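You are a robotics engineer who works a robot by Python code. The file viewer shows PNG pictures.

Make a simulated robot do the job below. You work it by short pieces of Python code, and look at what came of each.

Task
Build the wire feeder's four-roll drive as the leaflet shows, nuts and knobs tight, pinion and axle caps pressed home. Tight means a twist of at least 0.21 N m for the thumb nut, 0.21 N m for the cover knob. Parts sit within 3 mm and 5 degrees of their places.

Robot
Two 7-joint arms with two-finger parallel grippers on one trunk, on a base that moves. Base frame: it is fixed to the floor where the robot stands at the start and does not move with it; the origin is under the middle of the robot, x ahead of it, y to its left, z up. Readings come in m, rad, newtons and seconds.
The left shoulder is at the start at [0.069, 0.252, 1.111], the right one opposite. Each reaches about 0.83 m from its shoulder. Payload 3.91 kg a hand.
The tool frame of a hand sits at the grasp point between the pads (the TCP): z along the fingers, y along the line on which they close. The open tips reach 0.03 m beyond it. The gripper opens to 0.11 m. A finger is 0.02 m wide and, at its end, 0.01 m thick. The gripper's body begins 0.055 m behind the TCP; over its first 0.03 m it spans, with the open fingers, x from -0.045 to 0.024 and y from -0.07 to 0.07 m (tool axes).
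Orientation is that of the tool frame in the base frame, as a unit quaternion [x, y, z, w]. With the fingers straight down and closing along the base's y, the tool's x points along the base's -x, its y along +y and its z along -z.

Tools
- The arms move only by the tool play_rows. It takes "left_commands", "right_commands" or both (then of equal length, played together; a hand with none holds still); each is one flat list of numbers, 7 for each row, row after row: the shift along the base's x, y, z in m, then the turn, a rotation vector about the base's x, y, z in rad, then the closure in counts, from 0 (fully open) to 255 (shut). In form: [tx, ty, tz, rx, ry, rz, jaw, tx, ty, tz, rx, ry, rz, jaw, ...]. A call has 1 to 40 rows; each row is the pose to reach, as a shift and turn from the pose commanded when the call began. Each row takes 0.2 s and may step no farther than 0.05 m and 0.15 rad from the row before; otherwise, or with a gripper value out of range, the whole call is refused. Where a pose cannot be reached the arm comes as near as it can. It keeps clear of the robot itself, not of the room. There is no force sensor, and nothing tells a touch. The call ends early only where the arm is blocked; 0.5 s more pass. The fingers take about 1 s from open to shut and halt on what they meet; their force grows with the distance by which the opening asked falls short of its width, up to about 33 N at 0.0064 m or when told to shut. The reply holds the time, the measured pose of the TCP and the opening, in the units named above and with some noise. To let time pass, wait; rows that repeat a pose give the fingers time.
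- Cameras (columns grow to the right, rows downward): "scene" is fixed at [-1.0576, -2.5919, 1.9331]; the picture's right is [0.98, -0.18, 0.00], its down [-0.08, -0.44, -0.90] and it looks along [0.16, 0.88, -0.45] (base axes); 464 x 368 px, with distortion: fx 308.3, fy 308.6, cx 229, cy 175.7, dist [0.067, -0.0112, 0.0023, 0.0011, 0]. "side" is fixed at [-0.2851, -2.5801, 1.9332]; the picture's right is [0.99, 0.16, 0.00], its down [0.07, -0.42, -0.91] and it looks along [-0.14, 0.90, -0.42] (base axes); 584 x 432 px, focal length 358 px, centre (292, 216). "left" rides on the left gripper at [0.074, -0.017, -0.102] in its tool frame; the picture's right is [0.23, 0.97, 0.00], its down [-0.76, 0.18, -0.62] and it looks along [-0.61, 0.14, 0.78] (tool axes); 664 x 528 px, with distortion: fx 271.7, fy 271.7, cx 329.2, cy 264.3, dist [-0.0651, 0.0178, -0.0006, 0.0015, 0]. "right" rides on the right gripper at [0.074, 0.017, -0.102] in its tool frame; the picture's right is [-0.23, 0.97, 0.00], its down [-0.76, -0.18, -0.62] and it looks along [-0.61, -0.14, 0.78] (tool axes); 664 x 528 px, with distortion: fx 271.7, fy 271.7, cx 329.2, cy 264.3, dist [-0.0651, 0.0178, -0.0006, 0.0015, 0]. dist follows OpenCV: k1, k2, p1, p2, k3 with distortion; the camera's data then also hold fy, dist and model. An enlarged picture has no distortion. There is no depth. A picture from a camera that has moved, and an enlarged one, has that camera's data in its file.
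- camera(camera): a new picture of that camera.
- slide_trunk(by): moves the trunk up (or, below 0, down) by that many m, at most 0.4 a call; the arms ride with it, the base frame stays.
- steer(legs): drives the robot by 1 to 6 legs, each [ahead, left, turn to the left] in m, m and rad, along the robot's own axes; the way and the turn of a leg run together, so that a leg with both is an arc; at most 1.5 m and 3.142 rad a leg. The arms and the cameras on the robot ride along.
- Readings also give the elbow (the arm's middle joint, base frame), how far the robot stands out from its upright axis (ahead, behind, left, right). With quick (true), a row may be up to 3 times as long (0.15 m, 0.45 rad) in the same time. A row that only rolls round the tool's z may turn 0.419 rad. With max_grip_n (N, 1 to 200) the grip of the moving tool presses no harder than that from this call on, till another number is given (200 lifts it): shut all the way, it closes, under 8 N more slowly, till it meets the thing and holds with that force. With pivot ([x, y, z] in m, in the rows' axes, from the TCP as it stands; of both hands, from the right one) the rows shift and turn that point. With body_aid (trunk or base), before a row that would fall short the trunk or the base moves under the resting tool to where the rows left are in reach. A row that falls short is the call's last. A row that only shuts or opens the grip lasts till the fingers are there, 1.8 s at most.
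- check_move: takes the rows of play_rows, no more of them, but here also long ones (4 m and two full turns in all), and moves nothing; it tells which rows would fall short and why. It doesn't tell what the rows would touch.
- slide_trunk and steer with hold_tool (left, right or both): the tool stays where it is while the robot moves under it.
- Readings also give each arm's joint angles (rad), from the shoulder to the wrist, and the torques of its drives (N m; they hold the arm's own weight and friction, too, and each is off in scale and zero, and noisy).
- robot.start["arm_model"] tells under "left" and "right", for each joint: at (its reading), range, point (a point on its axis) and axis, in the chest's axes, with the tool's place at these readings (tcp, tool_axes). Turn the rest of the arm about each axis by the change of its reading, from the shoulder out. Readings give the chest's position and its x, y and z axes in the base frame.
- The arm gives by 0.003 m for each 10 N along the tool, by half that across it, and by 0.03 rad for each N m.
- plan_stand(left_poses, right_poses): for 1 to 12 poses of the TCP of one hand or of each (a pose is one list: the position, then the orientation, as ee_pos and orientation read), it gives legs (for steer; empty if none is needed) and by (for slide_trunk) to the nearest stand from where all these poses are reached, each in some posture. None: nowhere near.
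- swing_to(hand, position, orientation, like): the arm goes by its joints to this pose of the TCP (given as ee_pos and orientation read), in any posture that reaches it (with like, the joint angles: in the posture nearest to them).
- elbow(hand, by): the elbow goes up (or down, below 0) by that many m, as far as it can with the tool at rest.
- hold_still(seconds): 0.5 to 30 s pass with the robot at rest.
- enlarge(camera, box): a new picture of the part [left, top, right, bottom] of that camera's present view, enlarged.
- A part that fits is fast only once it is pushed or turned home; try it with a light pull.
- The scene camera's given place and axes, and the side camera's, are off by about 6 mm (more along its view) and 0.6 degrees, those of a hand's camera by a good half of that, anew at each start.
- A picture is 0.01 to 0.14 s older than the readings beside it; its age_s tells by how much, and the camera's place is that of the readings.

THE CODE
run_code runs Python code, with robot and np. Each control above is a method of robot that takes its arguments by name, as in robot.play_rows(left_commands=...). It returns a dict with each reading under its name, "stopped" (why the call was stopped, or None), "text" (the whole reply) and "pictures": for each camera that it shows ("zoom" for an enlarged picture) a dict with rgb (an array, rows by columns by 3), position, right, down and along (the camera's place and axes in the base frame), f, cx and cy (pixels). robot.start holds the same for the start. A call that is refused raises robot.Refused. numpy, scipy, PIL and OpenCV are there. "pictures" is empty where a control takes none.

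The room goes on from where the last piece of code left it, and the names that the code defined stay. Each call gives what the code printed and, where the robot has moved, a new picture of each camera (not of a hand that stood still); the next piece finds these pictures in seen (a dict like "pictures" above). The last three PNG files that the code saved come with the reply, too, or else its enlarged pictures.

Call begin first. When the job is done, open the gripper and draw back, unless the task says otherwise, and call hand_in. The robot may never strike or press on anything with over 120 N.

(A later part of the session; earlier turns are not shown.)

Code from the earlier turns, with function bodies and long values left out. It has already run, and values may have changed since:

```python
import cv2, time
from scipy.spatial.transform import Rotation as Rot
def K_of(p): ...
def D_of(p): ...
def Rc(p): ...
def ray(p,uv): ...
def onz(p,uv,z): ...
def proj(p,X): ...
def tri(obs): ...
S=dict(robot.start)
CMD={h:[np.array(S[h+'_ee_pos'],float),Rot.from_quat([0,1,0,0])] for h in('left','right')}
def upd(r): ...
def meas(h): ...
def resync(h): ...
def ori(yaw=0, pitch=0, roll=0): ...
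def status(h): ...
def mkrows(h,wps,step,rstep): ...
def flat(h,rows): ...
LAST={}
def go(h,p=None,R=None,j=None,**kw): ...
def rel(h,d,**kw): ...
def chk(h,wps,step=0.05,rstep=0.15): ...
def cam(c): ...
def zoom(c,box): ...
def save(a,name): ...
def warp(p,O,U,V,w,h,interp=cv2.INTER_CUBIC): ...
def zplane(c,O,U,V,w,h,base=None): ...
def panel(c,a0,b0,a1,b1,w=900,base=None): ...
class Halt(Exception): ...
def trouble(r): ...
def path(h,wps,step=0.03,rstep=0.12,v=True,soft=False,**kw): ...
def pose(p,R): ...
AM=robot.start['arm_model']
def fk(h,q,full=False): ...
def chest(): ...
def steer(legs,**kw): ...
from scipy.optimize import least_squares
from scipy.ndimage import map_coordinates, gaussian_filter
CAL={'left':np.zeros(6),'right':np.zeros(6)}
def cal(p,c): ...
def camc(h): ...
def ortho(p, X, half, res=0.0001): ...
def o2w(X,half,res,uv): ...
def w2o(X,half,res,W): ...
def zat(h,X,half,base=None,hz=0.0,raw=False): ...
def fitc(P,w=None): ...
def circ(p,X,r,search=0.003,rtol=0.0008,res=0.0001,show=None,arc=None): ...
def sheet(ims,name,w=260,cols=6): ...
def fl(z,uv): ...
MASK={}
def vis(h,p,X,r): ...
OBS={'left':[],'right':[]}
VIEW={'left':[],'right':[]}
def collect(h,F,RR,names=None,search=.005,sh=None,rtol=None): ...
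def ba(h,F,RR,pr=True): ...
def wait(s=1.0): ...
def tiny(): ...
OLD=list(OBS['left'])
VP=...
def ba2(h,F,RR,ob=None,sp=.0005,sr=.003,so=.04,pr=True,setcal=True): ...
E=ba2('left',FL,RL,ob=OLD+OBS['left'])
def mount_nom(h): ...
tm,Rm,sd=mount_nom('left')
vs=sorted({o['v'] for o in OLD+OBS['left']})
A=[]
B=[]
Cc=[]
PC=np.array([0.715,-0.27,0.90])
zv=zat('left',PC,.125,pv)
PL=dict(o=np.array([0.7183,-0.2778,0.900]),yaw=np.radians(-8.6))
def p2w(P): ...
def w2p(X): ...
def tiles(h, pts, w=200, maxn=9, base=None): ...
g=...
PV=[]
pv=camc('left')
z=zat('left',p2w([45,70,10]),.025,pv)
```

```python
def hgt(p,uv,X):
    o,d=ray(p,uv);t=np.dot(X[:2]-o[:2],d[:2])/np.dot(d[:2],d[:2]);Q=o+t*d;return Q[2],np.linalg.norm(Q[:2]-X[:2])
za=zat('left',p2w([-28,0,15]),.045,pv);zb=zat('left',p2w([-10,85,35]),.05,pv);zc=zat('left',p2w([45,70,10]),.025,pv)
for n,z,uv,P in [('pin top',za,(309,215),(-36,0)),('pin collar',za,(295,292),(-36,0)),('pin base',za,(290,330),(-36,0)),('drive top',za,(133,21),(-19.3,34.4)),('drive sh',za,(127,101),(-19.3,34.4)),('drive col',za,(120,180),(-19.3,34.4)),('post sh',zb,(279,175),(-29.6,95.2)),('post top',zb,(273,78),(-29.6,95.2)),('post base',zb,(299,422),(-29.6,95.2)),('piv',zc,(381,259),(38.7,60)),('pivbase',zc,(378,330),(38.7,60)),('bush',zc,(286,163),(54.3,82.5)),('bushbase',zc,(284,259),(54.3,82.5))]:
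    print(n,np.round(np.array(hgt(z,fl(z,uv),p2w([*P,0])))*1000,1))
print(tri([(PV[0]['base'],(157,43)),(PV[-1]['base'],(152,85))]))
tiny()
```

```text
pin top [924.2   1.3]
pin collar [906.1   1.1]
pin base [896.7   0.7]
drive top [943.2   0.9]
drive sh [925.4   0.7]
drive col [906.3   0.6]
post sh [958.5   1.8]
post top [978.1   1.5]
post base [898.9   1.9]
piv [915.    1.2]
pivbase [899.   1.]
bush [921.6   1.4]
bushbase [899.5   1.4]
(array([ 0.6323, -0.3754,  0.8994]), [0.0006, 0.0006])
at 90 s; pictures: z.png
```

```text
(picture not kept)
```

```python
G=dict(W=111.2,uF=-76.,uB=78.,sa=71.6,sl=7.3,sw=4.5,pu=-36.,cr=8.,ch=9.,pr=5.,ph=26.,pt=3.5,du=-19.3,dv=34.4,dr=5.,dh=45.5,dt=2.8,qu=-29.6,qv=95.2,qr=6.9,qh=60.,vu=38.7,vv=60.,vr=4.5,vh=16.,vt=3.,bu=54.3,bv=82.5,br=3.8,bh=23.,bt=2.4,sth=79.,stt=2.,str=3.)
def e_seg(A,B,n,m=.06):
    A=np.array(A,float);B=np.array(B,float);t=np.linspace(m,1-m,n)[:,None];return A+(B-A)*t,np.tile((B-A)/np.linalg.norm(B-A),(n,1))
def e_circ(c,r,n,C=None,side=0,span=75):
    if side==0: th=np.linspace(0,2*np.pi,n,endpoint=False)
    else: th=np.arctan2(C[1]-c[1],C[0]-c[0])+(0 if side>0 else np.pi)+np.radians(np.linspace(-span,span,n))
    return np.c_[c[0]+r*np.cos(th),c[1]+r*np.sin(th),c[2]+0*th],np.c_[-np.sin(th),np.cos(th),0*th]
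def e_sil(c,r,z0,z1,n,C):
    d=np.array([C[0]-c[0],C[1]-c[1]]);L=np.linalg.norm(d);a=np.arctan2(d[1],d[0]);b=np.arccos(min(r/L,1));o=[]
    for s in(-1,1):
        x,y=c[0]+r*np.cos(a+s*b),c[1]+r*np.sin(a+s*b);o.append(e_seg([x,y,z0],[x,y,z1],n,0))
    return np.vstack([o[0][0],o[1][0]]),np.vstack([o[0][1],o[1][1]])
def plate_edges(g,C):
    E={};W,uF,uB=g['W'],g['uF'],g['uB']
    E['back']=e_seg([uB,-W,0],[uB,W,0],44);E['front']=e_seg([uF,-W,0],[uF,W,0],44)
    for s,n in((1,'L'),(-1,'R')):
        E['side'+n]=e_seg([uF,s*W,0],[uB,s*W,0],36)
        for k,u,v,r,hh,t in(('piv',g['vu'],g['vv'],g['vr'],g['vh'],g['vt']),('bush',g['bu'],g['bv'],g['br'],g['bh'],g['bt'])):
            E[k+n+'_base']=e_circ([u,s*v,0],r,10,C,1);E[k+n+'_sil']=e_sil([u,s*v],r,1,hh-3,5,C);E[k+n+'_top']=e_circ([u,s*v,hh],t,12)
        u,v=g['du'],s*g['dv']
        E['drv'+n+'_base']=e_circ([u,v,0],g['cr'],14,C,1);E['drv'+n+'_csil']=e_sil([u,v],g['cr'],.5,g['ch']-2,3,C);E['drv'+n+'_sil']=e_sil([u,v],g['dr'],12,25,5,C);E['drv'+n+'_top']=e_circ([u,v,g['dh']],g['dt'],12)
        u,v=g['qu'],s*g['qv']
        E['post'+n+'_base']=e_circ([u,v,0],g['qr'],14,C,1);E['post'+n+'_sil']=e_sil([u,v],g['qr'],2,g['qh']-4,12,C);E['post'+n+'_top']=e_circ([u,v,g['sth']],g['stt'],12)
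    u=g['pu'];E['pin_base']=e_circ([u,0,0],g['cr'],14,C,1);E['pin_csil']=e_sil([u,0],g['cr'],.5,g['ch']-2,3,C);E['pin_sil']=e_sil([u,0],g['pr'],12,g['ph']-3,4,C);E['pin_top']=e_circ([u,0,g['ph']],g['pt'],12)
    for s,n in((1,'L'),(0,'M'),(-1,'R')):
        v=s*g['sa'];a,b=g['sw'],g['sl'];q=[[a,v+b,0],[-a,v+b,0],[-a,v-b,0],[a,v-b,0]]
        o=[e_seg(q[i],q[(i+1)%4],5 if i%2==0 else 7,.15) for i in range(4)];E['slot'+n]=(np.vstack([x[0] for x in o]),np.vstack([x[1] for x in o]))
    return E
def grads(z):
    if 'g' not in z:
        f=gaussian_filter(np.sqrt(z['rgb'].astype('f4'))*16,(.9,.9,0));z['g']=np.gradient(f,axis=(0,1))
    return z['g']
def find_edges(V,Pc,Tc,win,mask=None,thr=1.2):
    # Pc,Tc in camera axes (m); win in m. returns measured normalised points, normals, ok
    N=len(Pc);x=Pc[:,:2]/Pc[:,2:];t=(Pc+Tc*1e-4);t=t[:,:2]/t[:,2:]-x;tl=np.linalg.norm(t,axis=1);t/=tl[:,None]+1e-12;n=np.c_[-t[:,1],t[:,0]]
    M=x.copy();ok=np.zeros(N,bool);good=(Pc[:,2]>.02)&(np.abs(x).max(1)<1.5)&(tl*Pc[:,2]>.2e-4)
    b=V['base'];uv=cv2.projectPoints(Pc,np.zeros(3),np.zeros(3),K_of(b),D_of(b))[0][:,0];uv=np.nan_to_num(np.clip(uv,[0,0],[663,527])).astype(int)
    mask=V.get('mask',MASK[V['h']]) if mask is None else mask
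    if mask is not False: good&=mask[uv[:,1],uv[:,0]]==0
    done=~good
    for z in sorted(V['z'],key=lambda z:-z['f']):
        u=x*z['f']+[z['cx'],z['cy']];H,W=z['rgb'].shape[:2];wp=np.maximum(win*z['f']/Pc[:,2],2.5)
        k=np.where(~done&(u[:,0]>wp+2)&(u[:,0]<W-wp-3)&(u[:,1]>wp+2)&(u[:,1]<H-wp-3))[0]
        if not len(k): continue
        gy,gx=grads(z);s=np.linspace(-1,1,int(max(21,wp[k].max()*6))|1)[None]*wp[k][:,None];R=0;Tt=0
        for off in(-1.5,0,1.5):
            xs=u[k,0:1]+s*n[k,0:1]+off*t[k,0:1]+PXO;ys=u[k,1:2]+s*n[k,1:2]+off*t[k,1:2]+PXO
            a=np.stack([map_coordinates(gx[...,c],[ys,xs],order=1) for c in range(3)],-1);c_=np.stack([map_coordinates(gy[...,c],[ys,xs],order=1) for c in range(3)],-1)
            R=R+a*n[k,0,None,None]+c_*n[k,1,None,None];Tt=Tt+a*t[k,0,None,None]+c_*t[k,1,None,None]
        sc=(np.linalg.norm(R,axis=2)-1.5*np.linalg.norm(Tt,axis=2))/3;Rn=np.linalg.norm(R,axis=2)/3
        pk=np.zeros_like(sc,bool);pk[:,1:-1]=(Rn[:,1:-1]>=Rn[:,2:])&(Rn[:,1:-1]>Rn[:,:-2])
        w=np.where(pk&(sc>thr),np.sqrt(np.maximum(sc,0))*np.exp(-.7*(s/wp[k][:,None])**2),0);j=w.argmax(1);ar=np.arange(len(k))
        M[k]=x[k]+n[k]*(s[ar,j]/z['f'])[:,None];ok[k]=w[ar,j]>0;done[k]=True
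    return M,n,ok
PXO=0.0
def cam_in_plate(V):
    b=cal(V['base'],CAL[V['h']]);return w2p(b['position']),Rot.from_euler('z',-PL['yaw'])*Rot.from_matrix(Rc(b))
def stack(E,keys=None):
    ks=[k for k in E if keys is None or keys(k)];return np.vstack([E[k][0] for k in ks]),np.vstack([E[k][1] for k in ks]),np.concatenate([[k]*len(E[k][0]) for k in ks])
def pose_of(V,e):
    C,R=V['CR0'];return C+e[:3],Rot.from_rotvec(e[3:]/1000)*R
def fit_plate(VS,free,wins):
    global G
    for V in VS:
        if 'e' not in V: V['CR0']=cam_in_plate(V);V['e']=np.zeros(6)
    for win in wins:
        ms=[]
        for V in VS:
            C,R=pose_of(V,V['e']);P,T,_=stack(plate_edges(G,C));ms.append(find_edges(V,R.inv().apply(P-C)/1000,R.inv().apply(T),win/1000))
        def res(x):
            g=dict(G);g.update(zip(free,x[:len(free)]));out=[];com=x[len(free):len(free)+6];ee=x[len(free)+6:].reshape(-1,6)
            for V,(M,n,ok),e in zip(VS,ms,ee):
                C,R=pose_of(V,e);P,T,_=stack(plate_edges(g,C));Pc=R.inv().apply(P[ok]-C)
                out.append(((Pc[:,:2]/Pc[:,2:]-M[ok])*n[ok]).sum(1)*Pc[:,2]/.12)
            pri=[np.r_[(e[:3]-com[:3]-np.cross(com[3:]/1000,V['CR0'][0]))/.7,(e[3:]-com[3:])/1.1] for V,e in zip(VS,ee)]
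            return np.concatenate(out+pri+[com[3:5]/1.5,(x[:len(free)]-[G[k] for k in free])/3])
        x0=np.r_[[G[k] for k in free],np.mean([V['e'] for V in VS],0),np.concatenate([V['e'] for V in VS])]
        s=least_squares(res,x0,loss='cauchy',f_scale=max(1.2,win*2),max_nfev=25)
        G.update(zip(free,s.x[:len(free)]));com=s.x[len(free):len(free)+6]
        for V,e in zip(VS,s.x[len(free)+6:].reshape(-1,6)): V['e']=e
        print(win,[int(m[2].sum()) for m in ms],'med',np.median(np.abs(s.fun))*.12,'com',com.round(2))
    return com
def draw(V,z,P,col=(255,0,0),CR=None,im=None):
    C,R=CR or pose_of(V,V['e']);Pc=R.inv().apply(P-C);u=Pc[:,:2]/Pc[:,2:]*z['f']+[z['cx'],z['cy']];im=z['rgb'].copy() if im is None else im
    for a in u[(np.abs(u)<3000).all(1)&(Pc[:,2]>0)]: cv2.circle(im,(int(round(a[0]*8)),int(round(a[1]*8))),8,col,-1,cv2.LINE_AA,3)
    return im
com=fit_plate(PV,[],[3,2])
com=fit_plate(PV,[k for k in G if k not in('ch','qh','str')],[1.5,1,.6,.4])
print({k:round(v,2) for k,v in G.items()})
for V in PV: print(V['e'].round(2))
def drawall(V,name):
    P=stack(plate_edges(G,pose_of(V,V['e'])[0]))[0];ims=[cv2.resize(draw(V,z,P),(664,528)) for z in V['z'][:4]]
    while len(ims)<4: ims.append(ims[0]*0)
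    save(np.vstack([np.hstack(ims[:2]),np.hstack(ims[2:])]),name)
drawall(PV[1],'a.png');drawall(PV[5],'b.png')
```

```text
3 [494, 529, 414, 508, 446, 434] med 0.4208370001698965 com [ 1.23 -0.12 -0.23 -0.41 12.86  1.75]
2 [491, 558, 463, 522, 446, 456] med 0.3253235351135819 com [ 1.15 -0.06 -0.06  0.4  13.16  1.65]
1.5 [485, 547, 467, 494, 452, 414] med 0.00496136030033125 com [  79.78   33.6  -246.61   -0.15   13.41    0.47]
1 [0, 0, 0, 0, 0, 0] med 2.008915152755808e-05 com [  85.15   -2.99 -242.88   -0.09   11.35    0.47]
0.6 [0, 0, 0, 0, 0, 0] med 5.739152069937106e-05 com [  81.59   12.33 -239.21   -0.01    3.99    0.72]
0.4 [0, 0, 0, 0, 0, 0] med 1.0236476060487389e-05 com [  82.55   14.81 -232.16   -0.01    0.02    0.7 ]
{'W': np.float64(3.07), 'uF': np.float64(-2.09), 'uB': np.float64(2.18), 'sa': np.float64(1.98), 'sl': np.float64(0.2), 'sw': np.float64(0.12), 'pu': np.float64(-1.01), 'cr': np.float64(0.22), 'ch': 9.0, 'pr': np.float64(0.13), 'ph': np.float64(0.75), 'pt': np.float64(0.1), 'du': np.float64(-0.54), 'dv': np.float64(0.94), 'dr': np.float64(0.14), 'dh': np.float64(1.24), 'dt': np.float64(0.08), 'qu': np.float64(-0.81), 'qv': np.float64(2.63), 'qr': np.float64(0.19), 'qh': 60.0, 'vu': np.float64(1.06), 'vv': np.float64(1.66), 'vr': np.float64(0.13), 'vh': np.float64(0.44), 'vt': np.float64(0.09), 'bu': np.float64(1.5), 'bv': np.float64(2.28), 'br': np.float64(0.11), 'bh': np.float64(0.62), 'bt': np.float64(0.07), 'sth': np.float64(2.2), 'stt': np.float64(0.06), 'str': 3.0}
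[  82.54   14.74 -232.17   -0.01    0.01    0.7 ]
[  82.57   14.75 -232.17   -0.01    0.01    0.7 ]
[  82.49  -75.45 -232.17   -0.01    0.01    0.7 ]
[  82.6    20.41 -232.17   -0.01    0.01    0.7 ]
[  -2.12   14.82 -232.17   -0.01    0.01    0.7 ]
[ 171.87   14.67 -227.69   -0.01    0.01    0.7 ]
at 90 s; pictures: a.png, b.png
```

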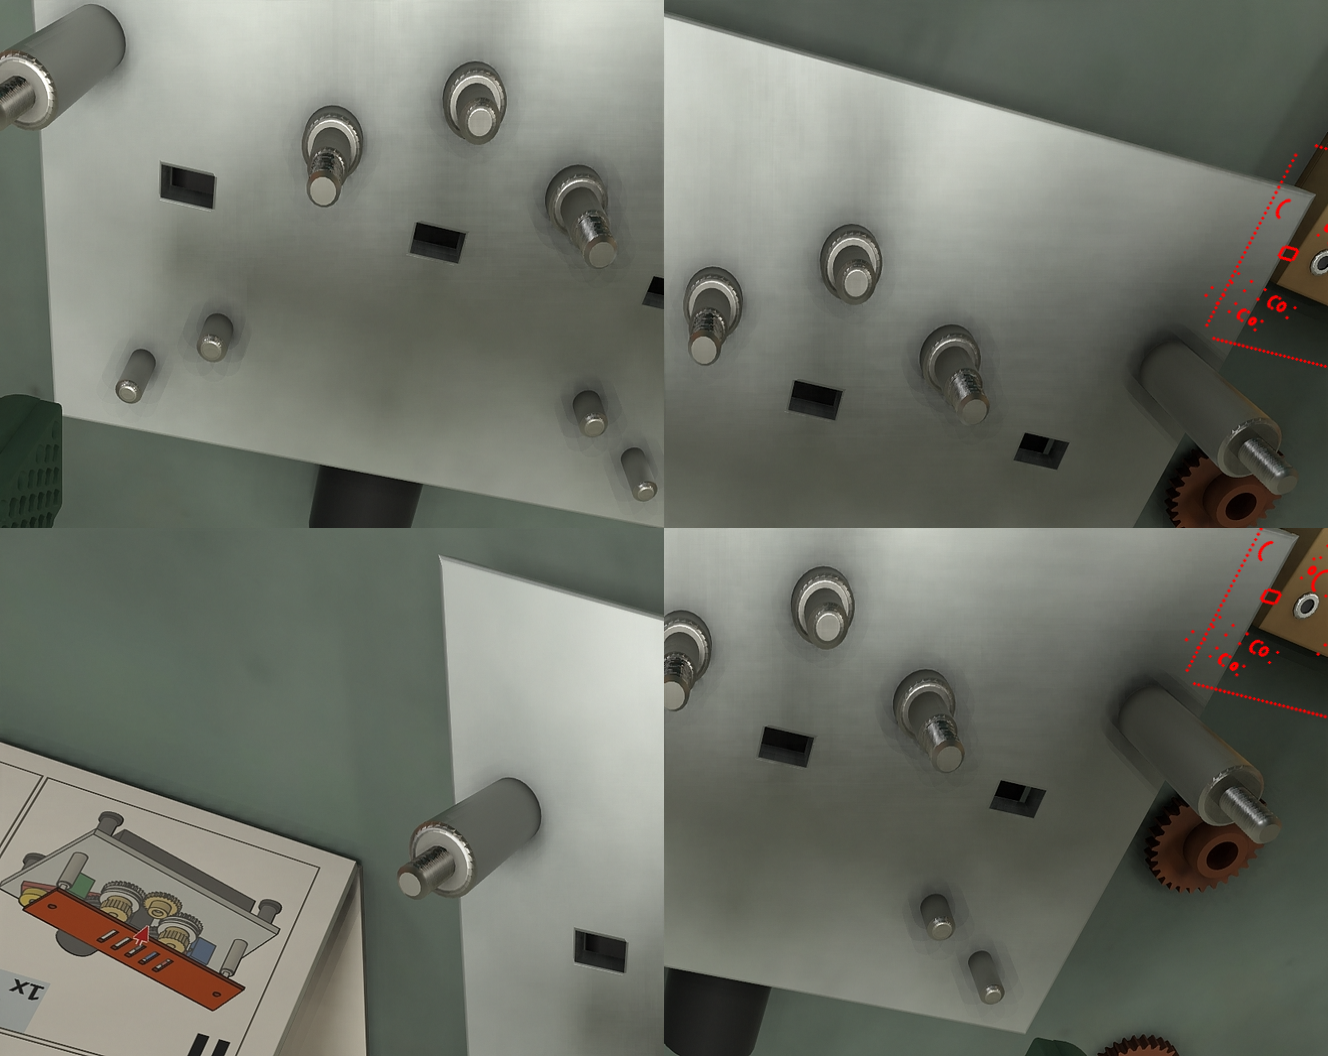

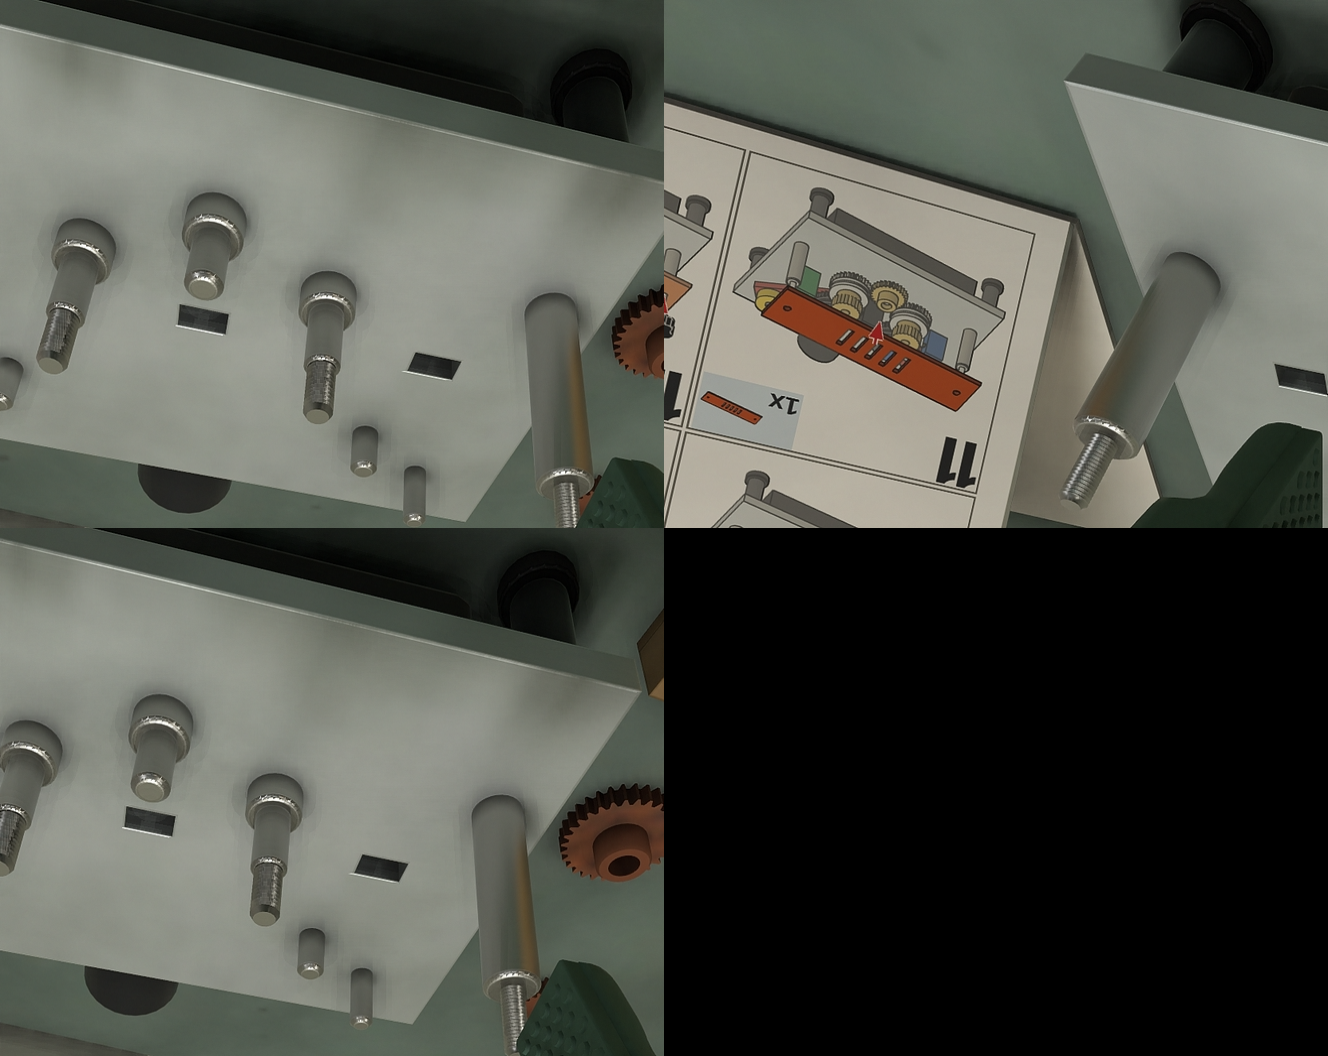

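```python
G0=dict(W=111.2,uF=-76.,uB=78.,sa=71.6,sl=7.3,sw=4.5,pu=-36.,cr=8.,ch=9.,pr=5.,ph=26.,pt=3.5,du=-19.3,dv=34.4,dr=5.,dh=45.5,dt=2.8,qu=-29.6,qv=95.2,qr=6.9,qh=60.,vu=38.7,vv=60.,vr=4.5,vh=16.,vt=3.,bu=54.3,bv=82.5,br=3.8,bh=23.,bt=2.4,sth=79.,stt=2.,str=3.)
def robust(r,c): return np.sign(r)*c*np.sqrt(np.log1p((r/c)**2))
def fit_plate(VS,free,wins):
    for V in VS:
        if 'e' not in V: V['CR0']=cam_in_plate(V);V['e']=np.zeros(6)
    for win in wins:
        ms=[]
        for V in VS:
            C,R=pose_of(V,V['e']);P,T,_=stack(plate_edges(G,C));Pc=R.inv().apply(P-C);ms.append((*find_edges(V,Pc/1000,R.inv().apply(T),win/1000),Pc[:,2]))
        def res(x):
            g=dict(G);g.update(zip(free,x[:len(free)]));out=[];com=x[len(free):len(free)+6];ee=x[len(free)+6:].reshape(-1,6)
            for V,(M,n,ok,D),e in zip(VS,ms,ee):
                C,R=pose_of(V,e);P,T,_=stack(plate_edges(g,C));Pc=R.inv().apply(P[ok]-C)
                out.append(robust(((Pc[:,:2]/Pc[:,2:]-M[ok])*n[ok]).sum(1)*D[ok],max(.12,win*.3))/.25)
            pri=[np.r_[(e[:3]-com[:3]-np.cross(com[3:]/1000,V['CR0'][0]))/.7,(e[3:]-com[3:])/1.1] for V,e in zip(VS,ee)]
            return np.concatenate(out+pri+[com[3:5]/1.5,(x[:len(free)]-[G0[k] for k in free])/3])
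        x0=np.r_[[G[k] for k in free],np.mean([V['e'] for V in VS],0),np.concatenate([V['e'] for V in VS])]
        s=least_squares(res,x0,max_nfev=20)
        G.update(zip(free,map(float,s.x[:len(free)])));com=s.x[len(free):len(free)+6]
        for V,e in zip(VS,s.x[len(free)+6:].reshape(-1,6)): V['e']=e
        print(win,[int(m[2].sum()) for m in ms],'med',round(np.median(np.abs(s.fun))*.25,3),'com',com.round(2))
    return com
G=dict(G0)
for V in PV: V.pop('e')
com=fit_plate(PV,[k for k in G if k not in('ch','qh','str')],[3,2,1.5,1,1,.6,.4])
print({k:round(v,2) for k,v in G.items()})
for V in PV: print(V['e'].round(2))
drawall(PV[1],'a.png');drawall(PV[5],'b.png')
```

```text
3 [494, 529, 414, 508, 446, 434] med 0.169 com [ 0.71 -0.42  1.3  -1.33  1.54  0.65]
2 [498, 569, 476, 547, 451, 462] med 0.08 com [ 0.56 -0.5   1.81 -0.09  1.77  0.71]
1.5 [494, 569, 478, 542, 450, 459] med 0.073 com [ 0.6  -0.51  1.66  0.17  1.67  0.77]
1 [485, 564, 470, 538, 448, 459] med 0.063 com [ 0.65 -0.49  1.48  0.38  1.46  0.82]
1 [485, 563, 471, 537, 446, 459] med 0.071 com [ 0.65 -0.49  1.48  0.42  1.42  0.81]
0.6 [479, 556, 469, 515, 436, 458] med 0.059 com [ 0.67 -0.49  1.36  0.66  1.12  0.81]
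0.4 [479, 555, 468, 507, 436, 459] med 0.059 com [ 0.65 -0.49  1.38  0.73  0.84  0.8 ]
{'W': 111.95, 'uF': -74.94, 'uB': 79.86, 'sa': 72.0, 'sl': 7.29, 'sw': 4.29, 'pu': -36.96, 'cr': 7.99, 'ch': 9.0, 'pr': 4.96, 'ph': 27.49, 'pt': 4.06, 'du': -19.97, 'dv': 34.01, 'dr': 4.95, 'dh': 44.58, 'dt': 2.95, 'qu': -29.96, 'qv': 96.01, 'qr': 6.98, 'qh': 60.0, 'vu': 38.38, 'vv': 60.24, 'vr': 4.48, 'vh': 16.32, 'vt': 3.15, 'bu': 54.44, 'bv': 83.18, 'br': 3.96, 'bh': 22.26, 'bt': 2.76, 'sth': 79.1, 'stt': 1.96, 'str': 3.0}
[-0.04 -0.32  1.3   1.16  1.17  0.75]
[1.56 0.18 0.42 1.14 0.45 0.76]
[ 1.66 -0.91  1.99  0.35 -0.47  1.07]
[ 1.   -0.08  1.75  1.41  1.18  0.32]
[ 0.61 -1.61  1.93 -1.2   1.15  0.5 ]
[ 0.32 -1.65  1.33  2.02  2.18  1.49]
at 90 s; pictures: a.png, b.png
```

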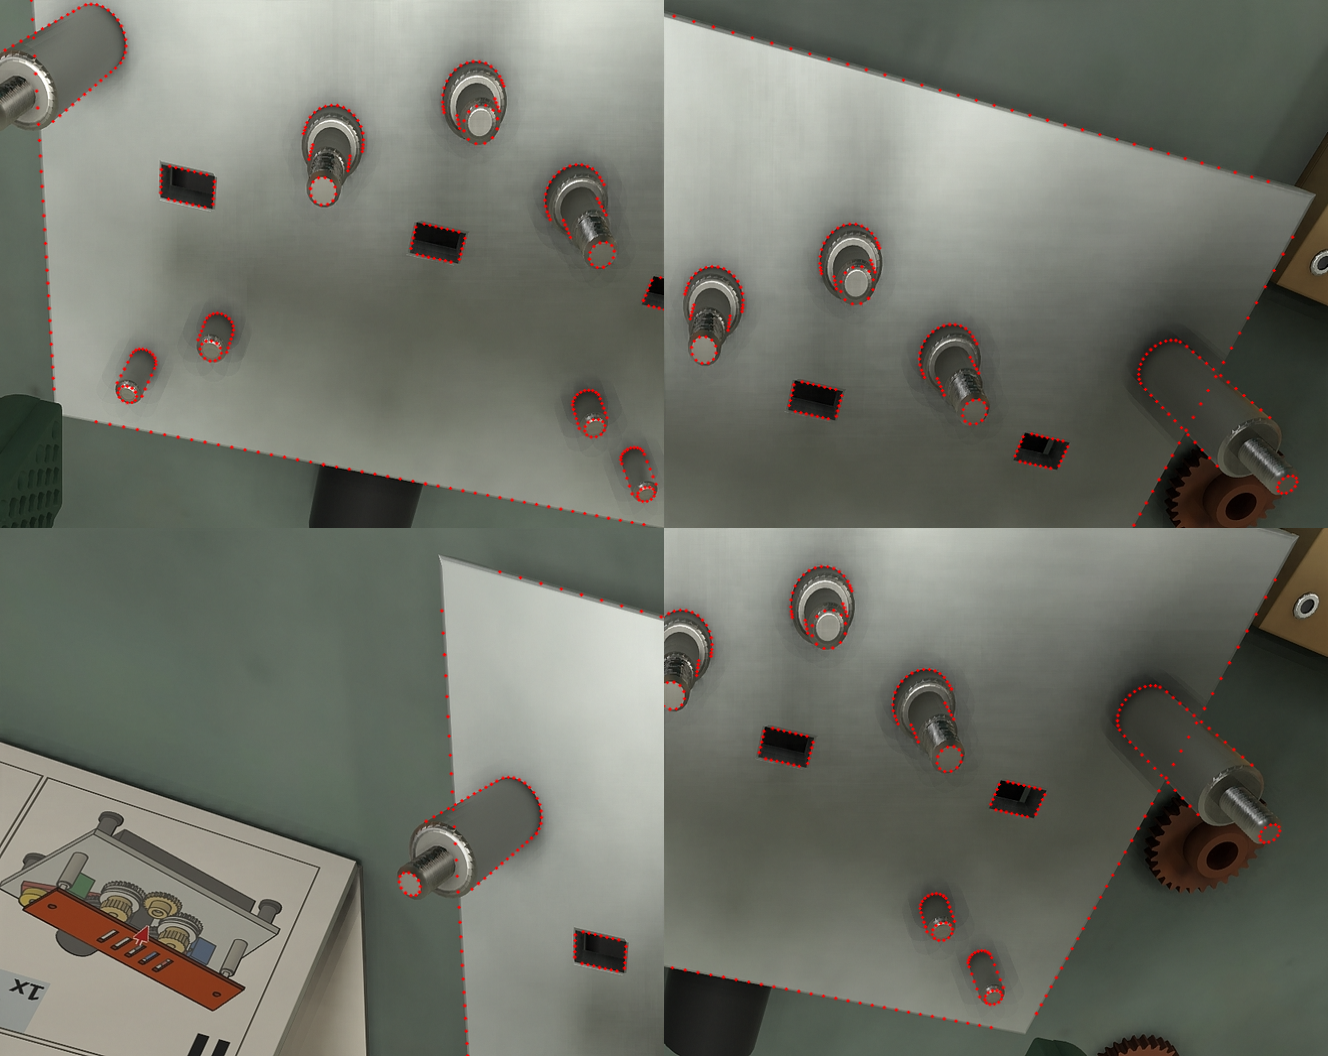

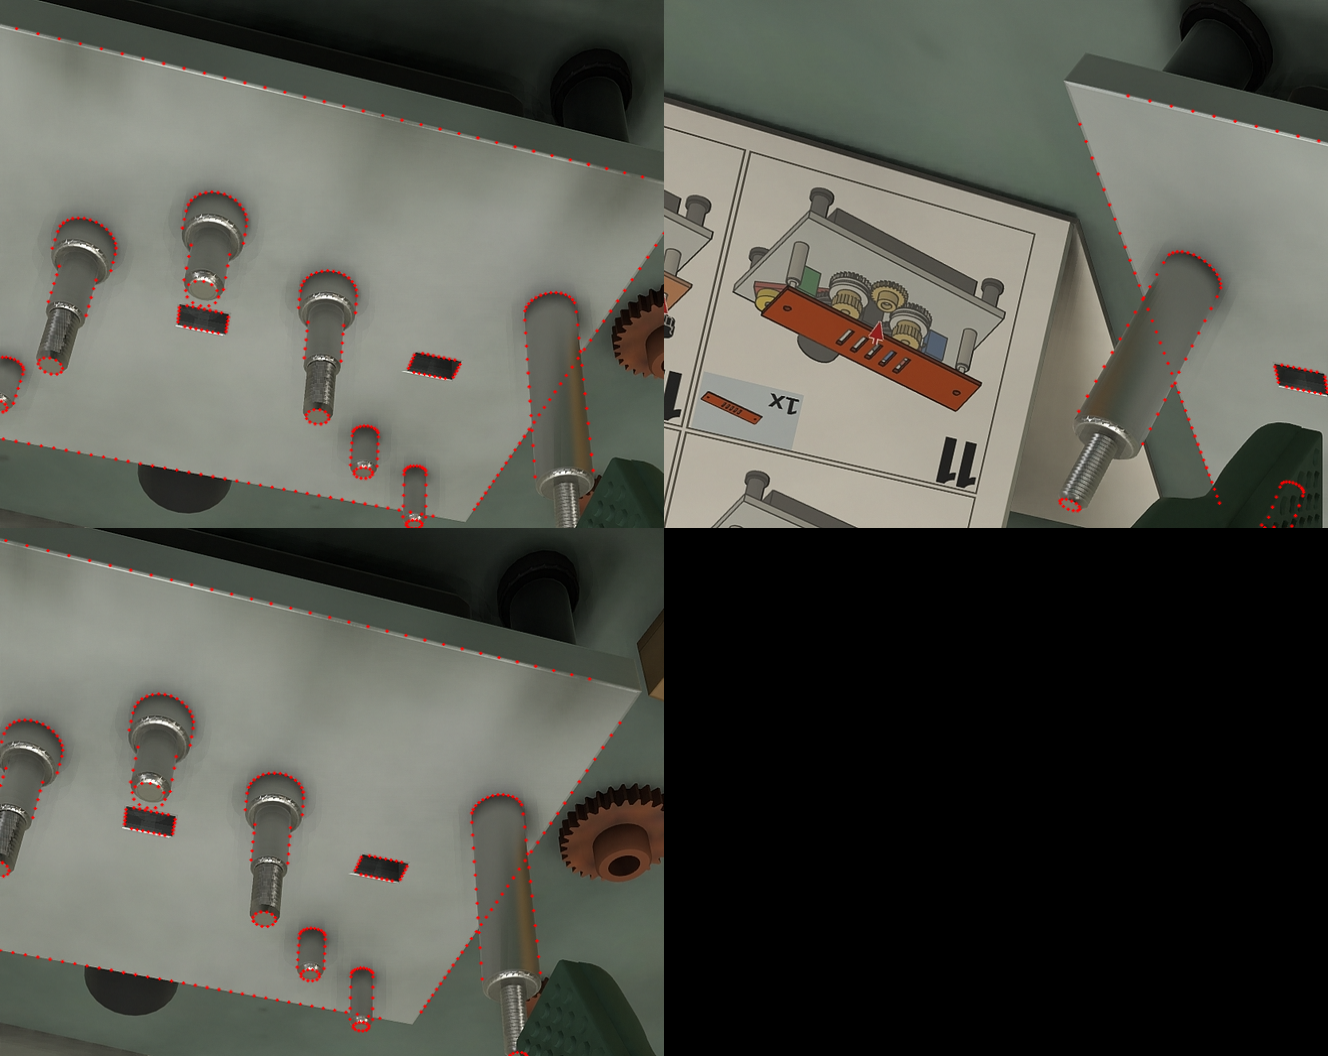

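```python
G.update(ph=24.5,pt=3.4);G0.update(G)
com=fit_plate(PV,['ph','pt','bh','bt','vh','vt','dh','dt','sth','stt'],[.8,.4])
print({k:round(v,2) for k,v in G.items()})
PL['o']=p2w(-com[:3]);PL['yaw']-=com[5]/1000;print(PL,np.degrees(PL['yaw']))
go('left',[0.66,-0.08,1.06],ori(-10,0),0)
def jaw(h,j,n=1,**kw): return path(h,[(None,None,j)]*n,**kw)
FZ={}
for j in (0,120,200,255):
    jaw('left',j,v=False);wait(.5);print(j,S['left_finger_gap'])
    FZ[j]=(zoom('left',[170,140,470,330]),S['left_finger_gap'])
save(np.vstack([np.hstack([FZ[0][0]['rgb'],FZ[120][0]['rgb']]),np.hstack([FZ[200][0]['rgb'],FZ[255][0]['rgb']])]),'a.png');print(FZ[0][0]['rgb'].shape)
```

```text
0.8 [486, 559, 468, 528, 442, 464] med 0.068 com [ 0.64 -0.49  1.44  0.55  1.17  0.83]
0.4 [478, 557, 466, 506, 438, 466] med 0.055 com [ 0.65 -0.48  1.37  0.67  0.81  0.78]
{'W': 111.95, 'uF': -74.94, 'uB': 79.86, 'sa': 72.0, 'sl': 7.29, 'sw': 4.29, 'pu': -36.96, 'cr': 7.99, 'ch': 9.0, 'pr': 4.96, 'ph': 25.1, 'pt': 2.95, 'du': -19.97, 'dv': 34.01, 'dr': 4.95, 'dh': 44.57, 'dt': 2.95, 'qu': -29.96, 'qv': 96.01, 'qr': 6.98, 'qh': 60.0, 'vu': 38.38, 'vv': 60.24, 'vr': 4.48, 'vh': 16.24, 'vt': 3.14, 'bu': 54.44, 'bv': 83.18, 'br': 3.96, 'bh': 22.19, 'bt': 2.76, 'sth': 79.1, 'stt': 1.96, 'str': 3.0}
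{'o': array([ 0.7177, -0.2772,  0.8986]), 'yaw': np.float64(-0.15087494159110848)} -8.644497387453326
left p=[ 0.6598 -0.0816  1.0605] err_mm=[-0.2 -1.6  0.5] rerr=[-0.1 -0.1  0.4] gap=0.1102 q=[ 2.22  0.79 -1.44  2.01 -1.33  1.75 -1.83]
0 0.1102
120 0.0579
200 0.0236
255 0.0001
(524, 664, 3)
at 97 s; pictures: scene, left, side, a.png
```

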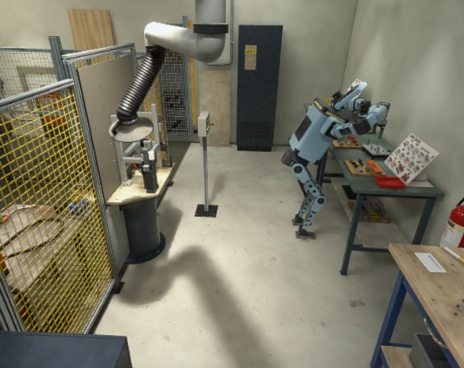

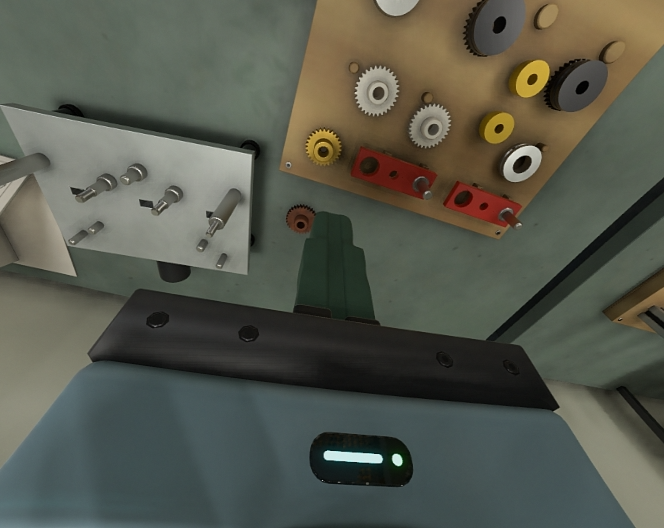

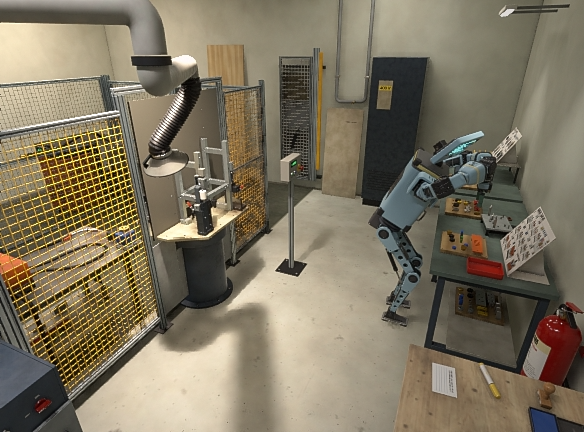

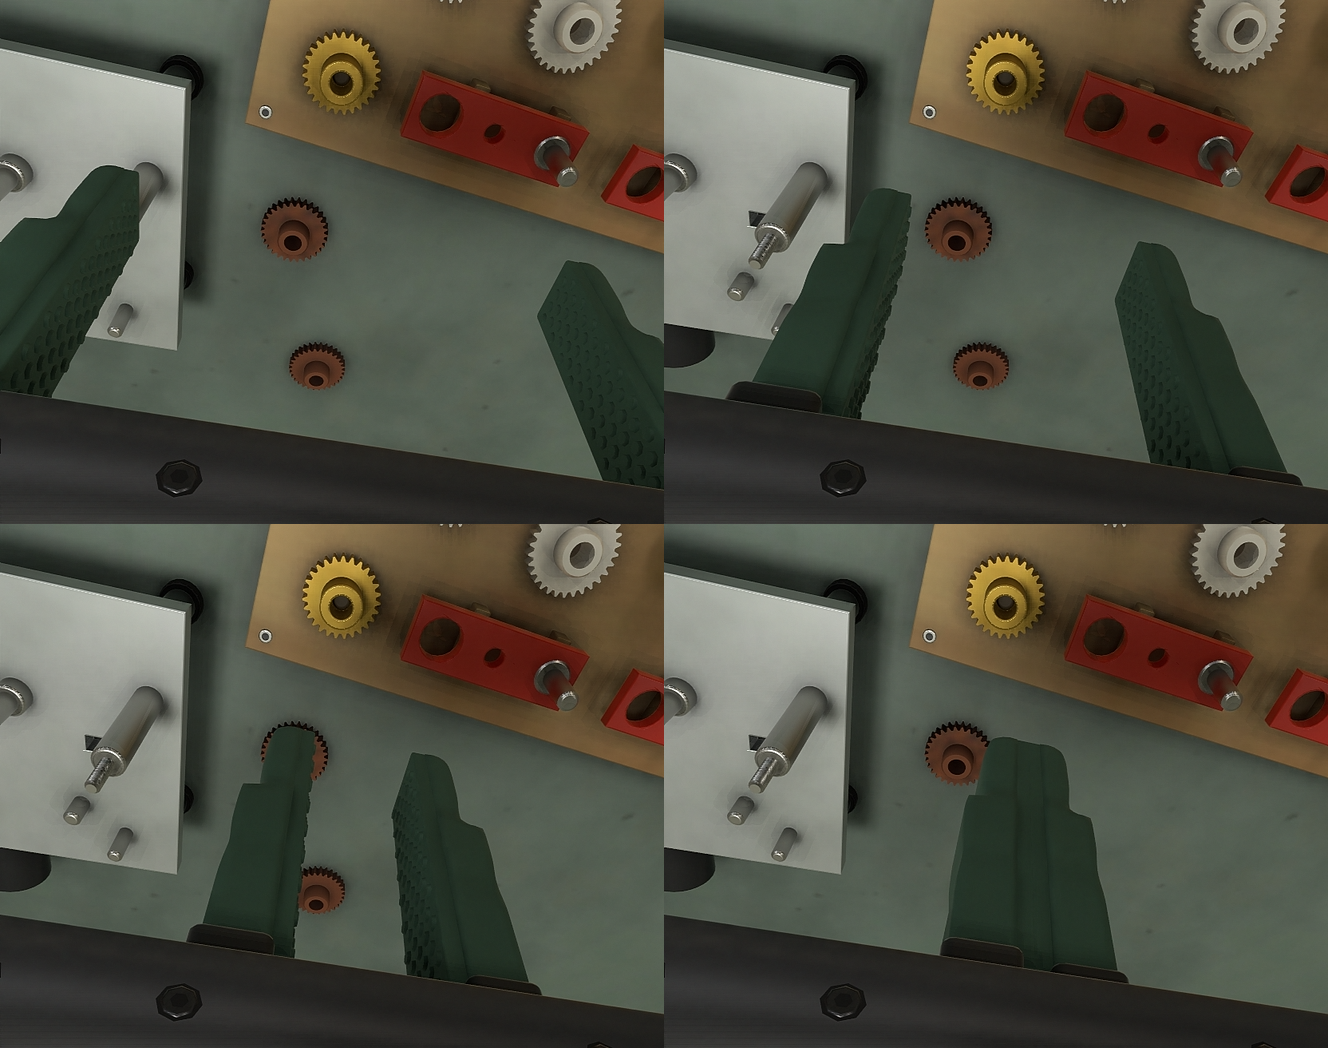

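```python
def mountR(h):
    s=-1 if h=='left' else 1
    t=np.array([0.074,0.017*s,-0.102]);a=-t/np.linalg.norm(t);r=np.array([-s*0.2273,0.9738,0]);
    a=np.array([-0.6069,-s*0.1418,0.782]);r=r-a*(r@a);r/=np.linalg.norm(r);a/=np.linalg.norm(a)
    return np.array([r,np.cross(a,r),a]).T
MT={'left':np.array([0.0742,-0.0173,-0.1013]),'right':np.array([0.0742,0.0173,-0.1013])}
def mount(h):
    R=mountR(h);return MT[h]+R@CAL[h][:3],Rot.from_matrix(R)*Rot.from_rotvec(CAL[h][3:])
def intool(h,z):
    t,R=mount(h);q=dict(z);q['position']=t;q['right'],q['down'],q['along']=R.as_matrix().T;return q
def ftri(h,obs):
    o=[]
    for j,s,uv in obs:
        q=intool(h,FZ[j][0]);q['position']=q['position']-[0,s*FZ[j][1]/2,0];o.append((q,uv))
    X,e=tri(o);return (X*1000).round(2),e
print('near',ftri('left',[(0,-1,(138,171)),(0,1,(568,261)),(120,-1,(247,193)),(120,1,(475,241)),(200,1,(413,229))]))
print('far',ftri('left',[(0,-1,(138,243)),(0,1,(538,317)),(120,1,(452,299)),(200,1,(392,293))]))
print('step L',ftri('left',[(0,-1,(23,218)),(120,-1,(158,243)),(200,-1,(243,260)),(255,-1,(304,271))]))
print('step L in',ftri('left',[(0,-1,(58,217)),(120,-1,(181,243)),(200,-1,(261,260)),(255,-1,(313,271))]))
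print('step R',ftri('left',[(120,1,(553,318)),(200,1,(483,304)),(255,1,(426,293))]))
tiny()
```

```text
near (array([11.7 , -0.16, 27.34]), [0.0001, 0.0003, 0.0005, 0.0001, 0.0007])
far (array([-7.87,  0.15, 27.45]), [0.0004, 0.0005, 0.0008, 0.0008])
step L (array([ 11.58, -14.02,  -1.2 ]), [0.0003, 0.0003, 0.0004, 0.0005])
step L in (array([  6.83, -11.27,   7.7 ]), [0.0006, 0.0003, 0.0002, 0.0004])
step R (array([12.81, 12.61, -2.39]), [0.0003, 0.0006, 0.0003])
at 97 s; pictures: z.png
```

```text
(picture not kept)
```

```python
print('near R',ftri('left',[(0,1,(568,261)),(120,1,(475,241)),(200,1,(413,229))]))
print('far R',ftri('left',[(0,1,(538,317)),(120,1,(452,299)),(200,1,(392,293))]))
print('near L',ftri('left',[(0,-1,(138,171)),(120,-1,(247,193))]))
def crop(j,c,s=25): return cv2.resize(FZ[j][0]['rgb'][c[1]-s:c[1]+s,c[0]-s:c[0]+s],None,fx=6,fy=6,interpolation=cv2.INTER_CUBIC)
save(np.vstack([np.hstack([crop(0,(568,261)),crop(120,(475,241)),crop(200,(413,229)),crop(0,(138,171))]),np.hstack([crop(0,(538,317)),crop(120,(452,299)),crop(200,(392,293)),crop(120,(247,193))])]),'a.png')
```

```text
near R (array([10.1 ,  1.11, 30.34]), [0.0001, 0.0002, 0.0002])
far R (array([-9.21,  1.03, 29.7 ]), [0.0002, 0.0006, 0.0009])
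near L (array([10.41, -0.82, 30.04]), [0.0001, 0.0001])
at 97 s; pictures: a.png
```

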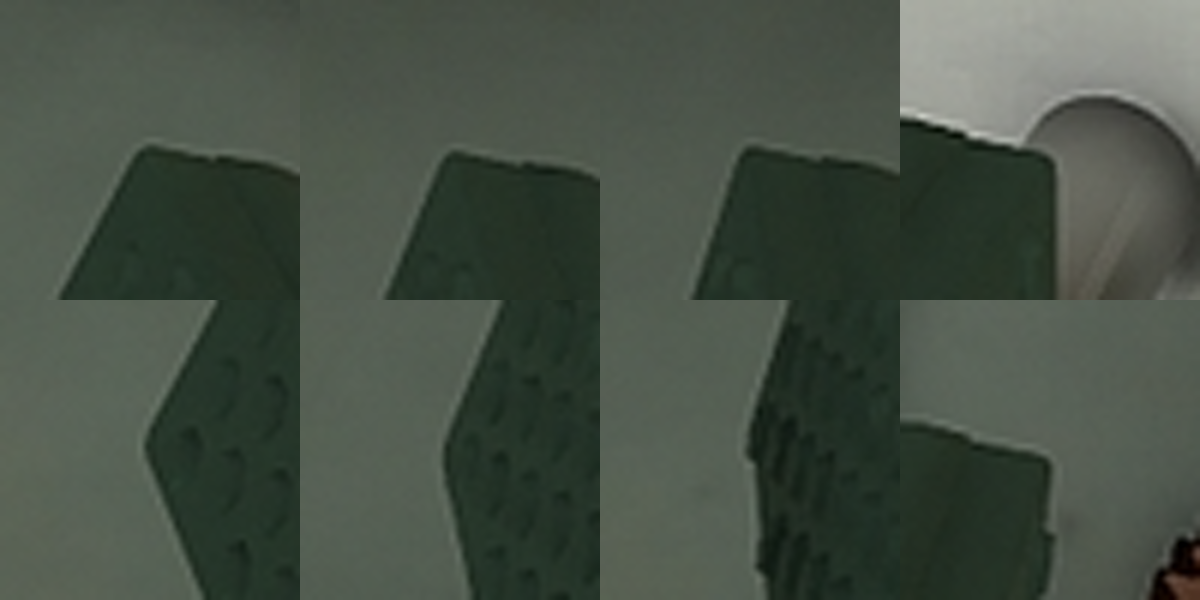

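```python
jaw('left',0,v=False)
go('left',[0.62,0.08,1.05],ori(-10,0),0)
RP=[([0.68,-0.31,1.05],ori(-10,0)),([0.68,-0.27,1.06],ori(20,8)),([0.69,-0.29,1.05],ori(-60,0)),([0.68,-0.28,1.05],ori(-110,0)),([0.67,-0.28,1.06],ori(-165,0)),([0.69,-0.29,1.05],ori(-80,0,12)),([0.65,-0.29,1.03],ori(-10,20))]
print(chk('right',[([0.55,-0.45,1.10],ori(-12,0),0)]+[(p,R,0) for p,R in RP[:4]]))
go('right',[0.55,-0.45,1.10],ori(-12,0),0)
PVR=[]
for p,R in RP:
    go('right',p,R,0,soft=True);wait()
    PVR.append(tiles('right',p2w(g),maxn=4))
tiny()
```

```text
left p=[0.6194 0.0796 1.0499] err_mm=[-0.6 -0.4 -0.1] rerr=[-0.  -0.1  0.5] gap=0.1103 q=[ 2.17  1.32 -1.35  2.26 -1.32  1.82 -2.11]
right hand would fall short: row 6, 7, 8, 9, 10, 11, 12, 13, 14, 15, 16, 17, 18, 19, 20, 21, 22, 23, 24, 25, 26, 27, 28 (row 6: joint 2 at its end (1 is at the shoulder); short by 0.012 m and 0.0 rad; another posture of the arm reaches the last pose; with body_aid the robot looks for a place from which the rows are in reach)
right p=[ 0.5509 -0.4499  1.1002] err_mm=[0.9 0.1 0.2] rerr=[-0.2  0.  -0. ] gap=0.1101 q=[-0.25  2.41  1.04  2.05 -0.98  1.4  -2.06]
TROUBLE ['right hand out of reach, approached as far as the arm can: row 4 (row 4: joint 2 at its end (1 is at the shoulder); short by 0.027 m and 0.0 rad)']
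right p=[ 0.6073 -0.3904  1.0779] err_mm=[-72.7 -80.4  27.9] rerr=[-0.  -0.2 -1.7] gap=0.1101 q=[-0.82  2.56  1.62  1.86 -1.28  1.7  -1.86]
TROUBLE ['right hand out of reach, approached as far as the arm can: row 1 (row 1: joint 2 at its end (1 is at the shoulder); short by 0.028 m and 0.105 rad)']
right p=[ 0.6082 -0.3882  1.0797] err_mm=[ -71.8 -118.2   19.7] rerr=[ -0.6   8.  -31.1] gap=0.1101 q=[-0.77  2.56  1.56  1.86 -1.26  1.65 -1.87]
TROUBLE ['right hand out of reach, approached as far as the arm can: row 1 (row 1: joint 2 at its end (1 is at the shoulder); short by 0.016 m and 0.105 rad)']
right p=[ 0.6094 -0.3904  1.0775] err_mm=[ -80.6 -100.4   27.5] rerr=[ 0.  -0.2 48.3] gap=0.1101 q=[-0.74  2.56  1.52  1.86 -1.23  1.63 -1.88]
TROUBLE ['right hand out of reach, approached as far as the arm can: row 1 (row 1: joint 2 at its end (1 is at the shoulder); short by 0.008 m and 0.087 rad)']
right p=[ 0.6112 -0.3895  1.0783] err_mm=[ -68.8 -109.5   28.3] rerr=[ 0.1 -0.1 97. ] gap=0.1101 q=[-0.78  2.56  1.56  1.86 -1.26  1.65 -1.85]
TROUBLE ['right hand out of reach, approached as far as the arm can: row 1 (row 1: joint 2 at its end (1 is at the shoulder); short by 0.005 m and 0.087 rad)']
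right p=[ 0.6103 -0.3902  1.0785] err_mm=[ -59.7 -110.2   18.5] rerr=[ -0.   -0.9 150.4] gap=0.1101 q=[-0.78  2.56  1.55  1.86 -1.26  1.64 -1.83]
TROUBLE ['right hand out of reach, approached as far as the arm can: row 1 (row 1: joint 2 at its end (1 is at the shoulder); short by 0.012 m and 0.087 rad)']
right p=[ 0.6114 -0.3902  1.0762] err_mm=[ -78.6 -100.2   26.2] rerr=[-8.4  8.7 63.6] gap=0.1101 q=[-0.78  2.56  1.55  1.86 -1.27  1.63 -1.79]
TROUBLE ['right hand out of reach, approached as far as the arm can: row 1 (row 1: joint 2 at its end (1 is at the shoulder); short by 0.029 m and 0.087 rad)']
right p=[ 0.6136 -0.3906  1.0759] err_mm=[ -36.4 -100.6   45.9] rerr=[ 4.9 19.  -5.9] gap=0.1101 q=[-0.78  2.56  1.55  1.86 -1.27  1.63 -1.8 ]
at 113 s; pictures: scene, right, left, side, z.png
```

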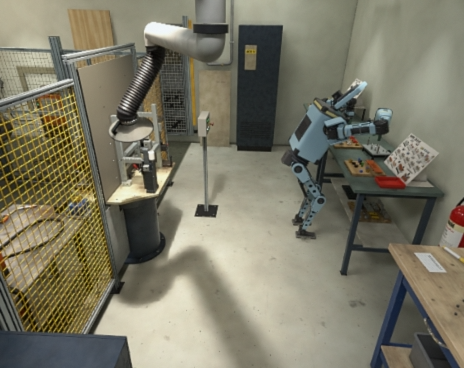

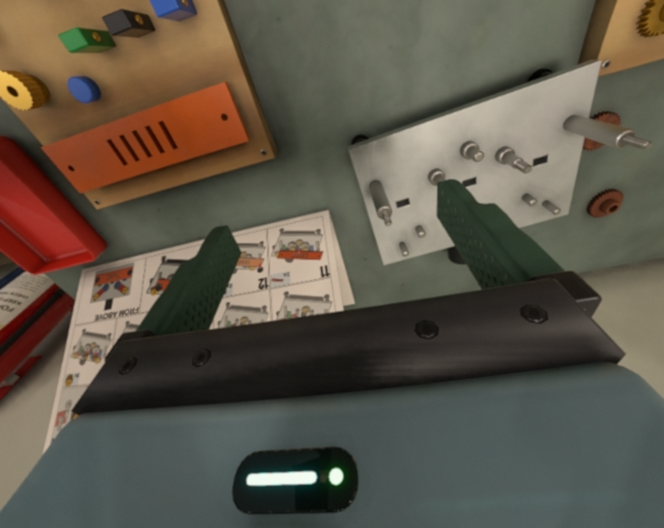

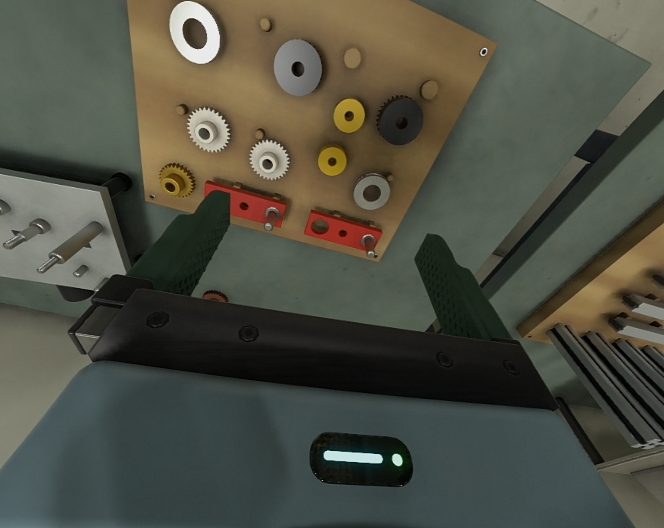

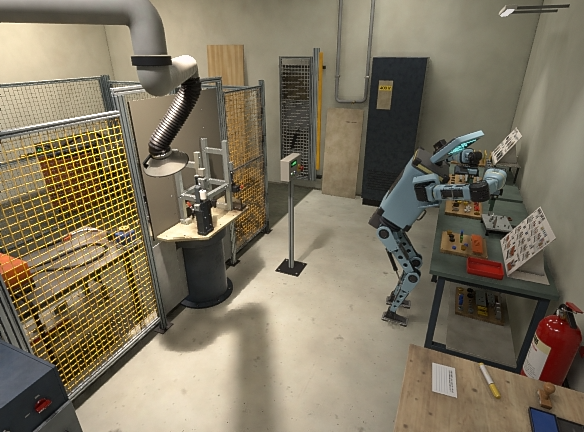

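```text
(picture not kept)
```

```python
def ik(h,p,R,q0,it=200,wn=0.02):
    c,C=chest();pt=C.T@(np.array(p)-c);Rt=C.T@R.as_matrix();rg=np.array(AM[h]['range']);q0=np.array(q0,float)
    def res(q):
        P,RR_=fk(h,q);return np.r_[(P-pt)*100,Rot.from_matrix(RR_@Rt.T).as_rotvec()*30,(q-q0)*wn]
    s=least_squares(res,np.clip(q0,rg[:,0]+.01,rg[:,1]-.01),bounds=(rg[:,0],rg[:,1]));return s.x,np.linalg.norm(s.fun[:6])
go('right',[0.55,-0.46,1.17],ori(-12,0),0)
go('right',[0.50,-0.50,1.20],ori(-12,0),0)
for q0 in ([2.4,1.0,-1.4,2.1,-1.1,1.8,-2],[2.0,1.2,-1.0,2.1,-1.1,1.8,-2]):
    q,e=ik('right',*CMD['right'],q0);print(q,e, fk('right',q,True)[3][3]@chest()[1].T+chest()[0])
```

```text
right p=[ 0.5489 -0.4608  1.17  ] err_mm=[-1.1 -0.8  0. ] rerr=[ 0.2 -0.   0.1] gap=0.1101 q=[-0.49  2.34  1.52  1.93 -1.03  1.77 -1.98]
right p=[ 0.4986 -0.5007  1.1988] err_mm=[-1.4 -0.7 -1.2] rerr=[ 0.2 -0.   0.1] gap=0.1101 q=[-0.29  2.19  1.42  2.   -0.92  1.83 -2.05]
[ 2.5564  0.9405 -1.3605  1.9952 -0.9904  1.9845 -1.939 ] 5.439218107055311e-06 [ 0.329  -0.7163  1.2514]
[ 2.5151  0.9346 -1.3089  1.9952 -0.9992  2.0071 -1.9229] 2.5842228871687645e-05 [ 0.3341 -0.7164  1.2455]
at 116 s; pictures: scene, right, side
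```

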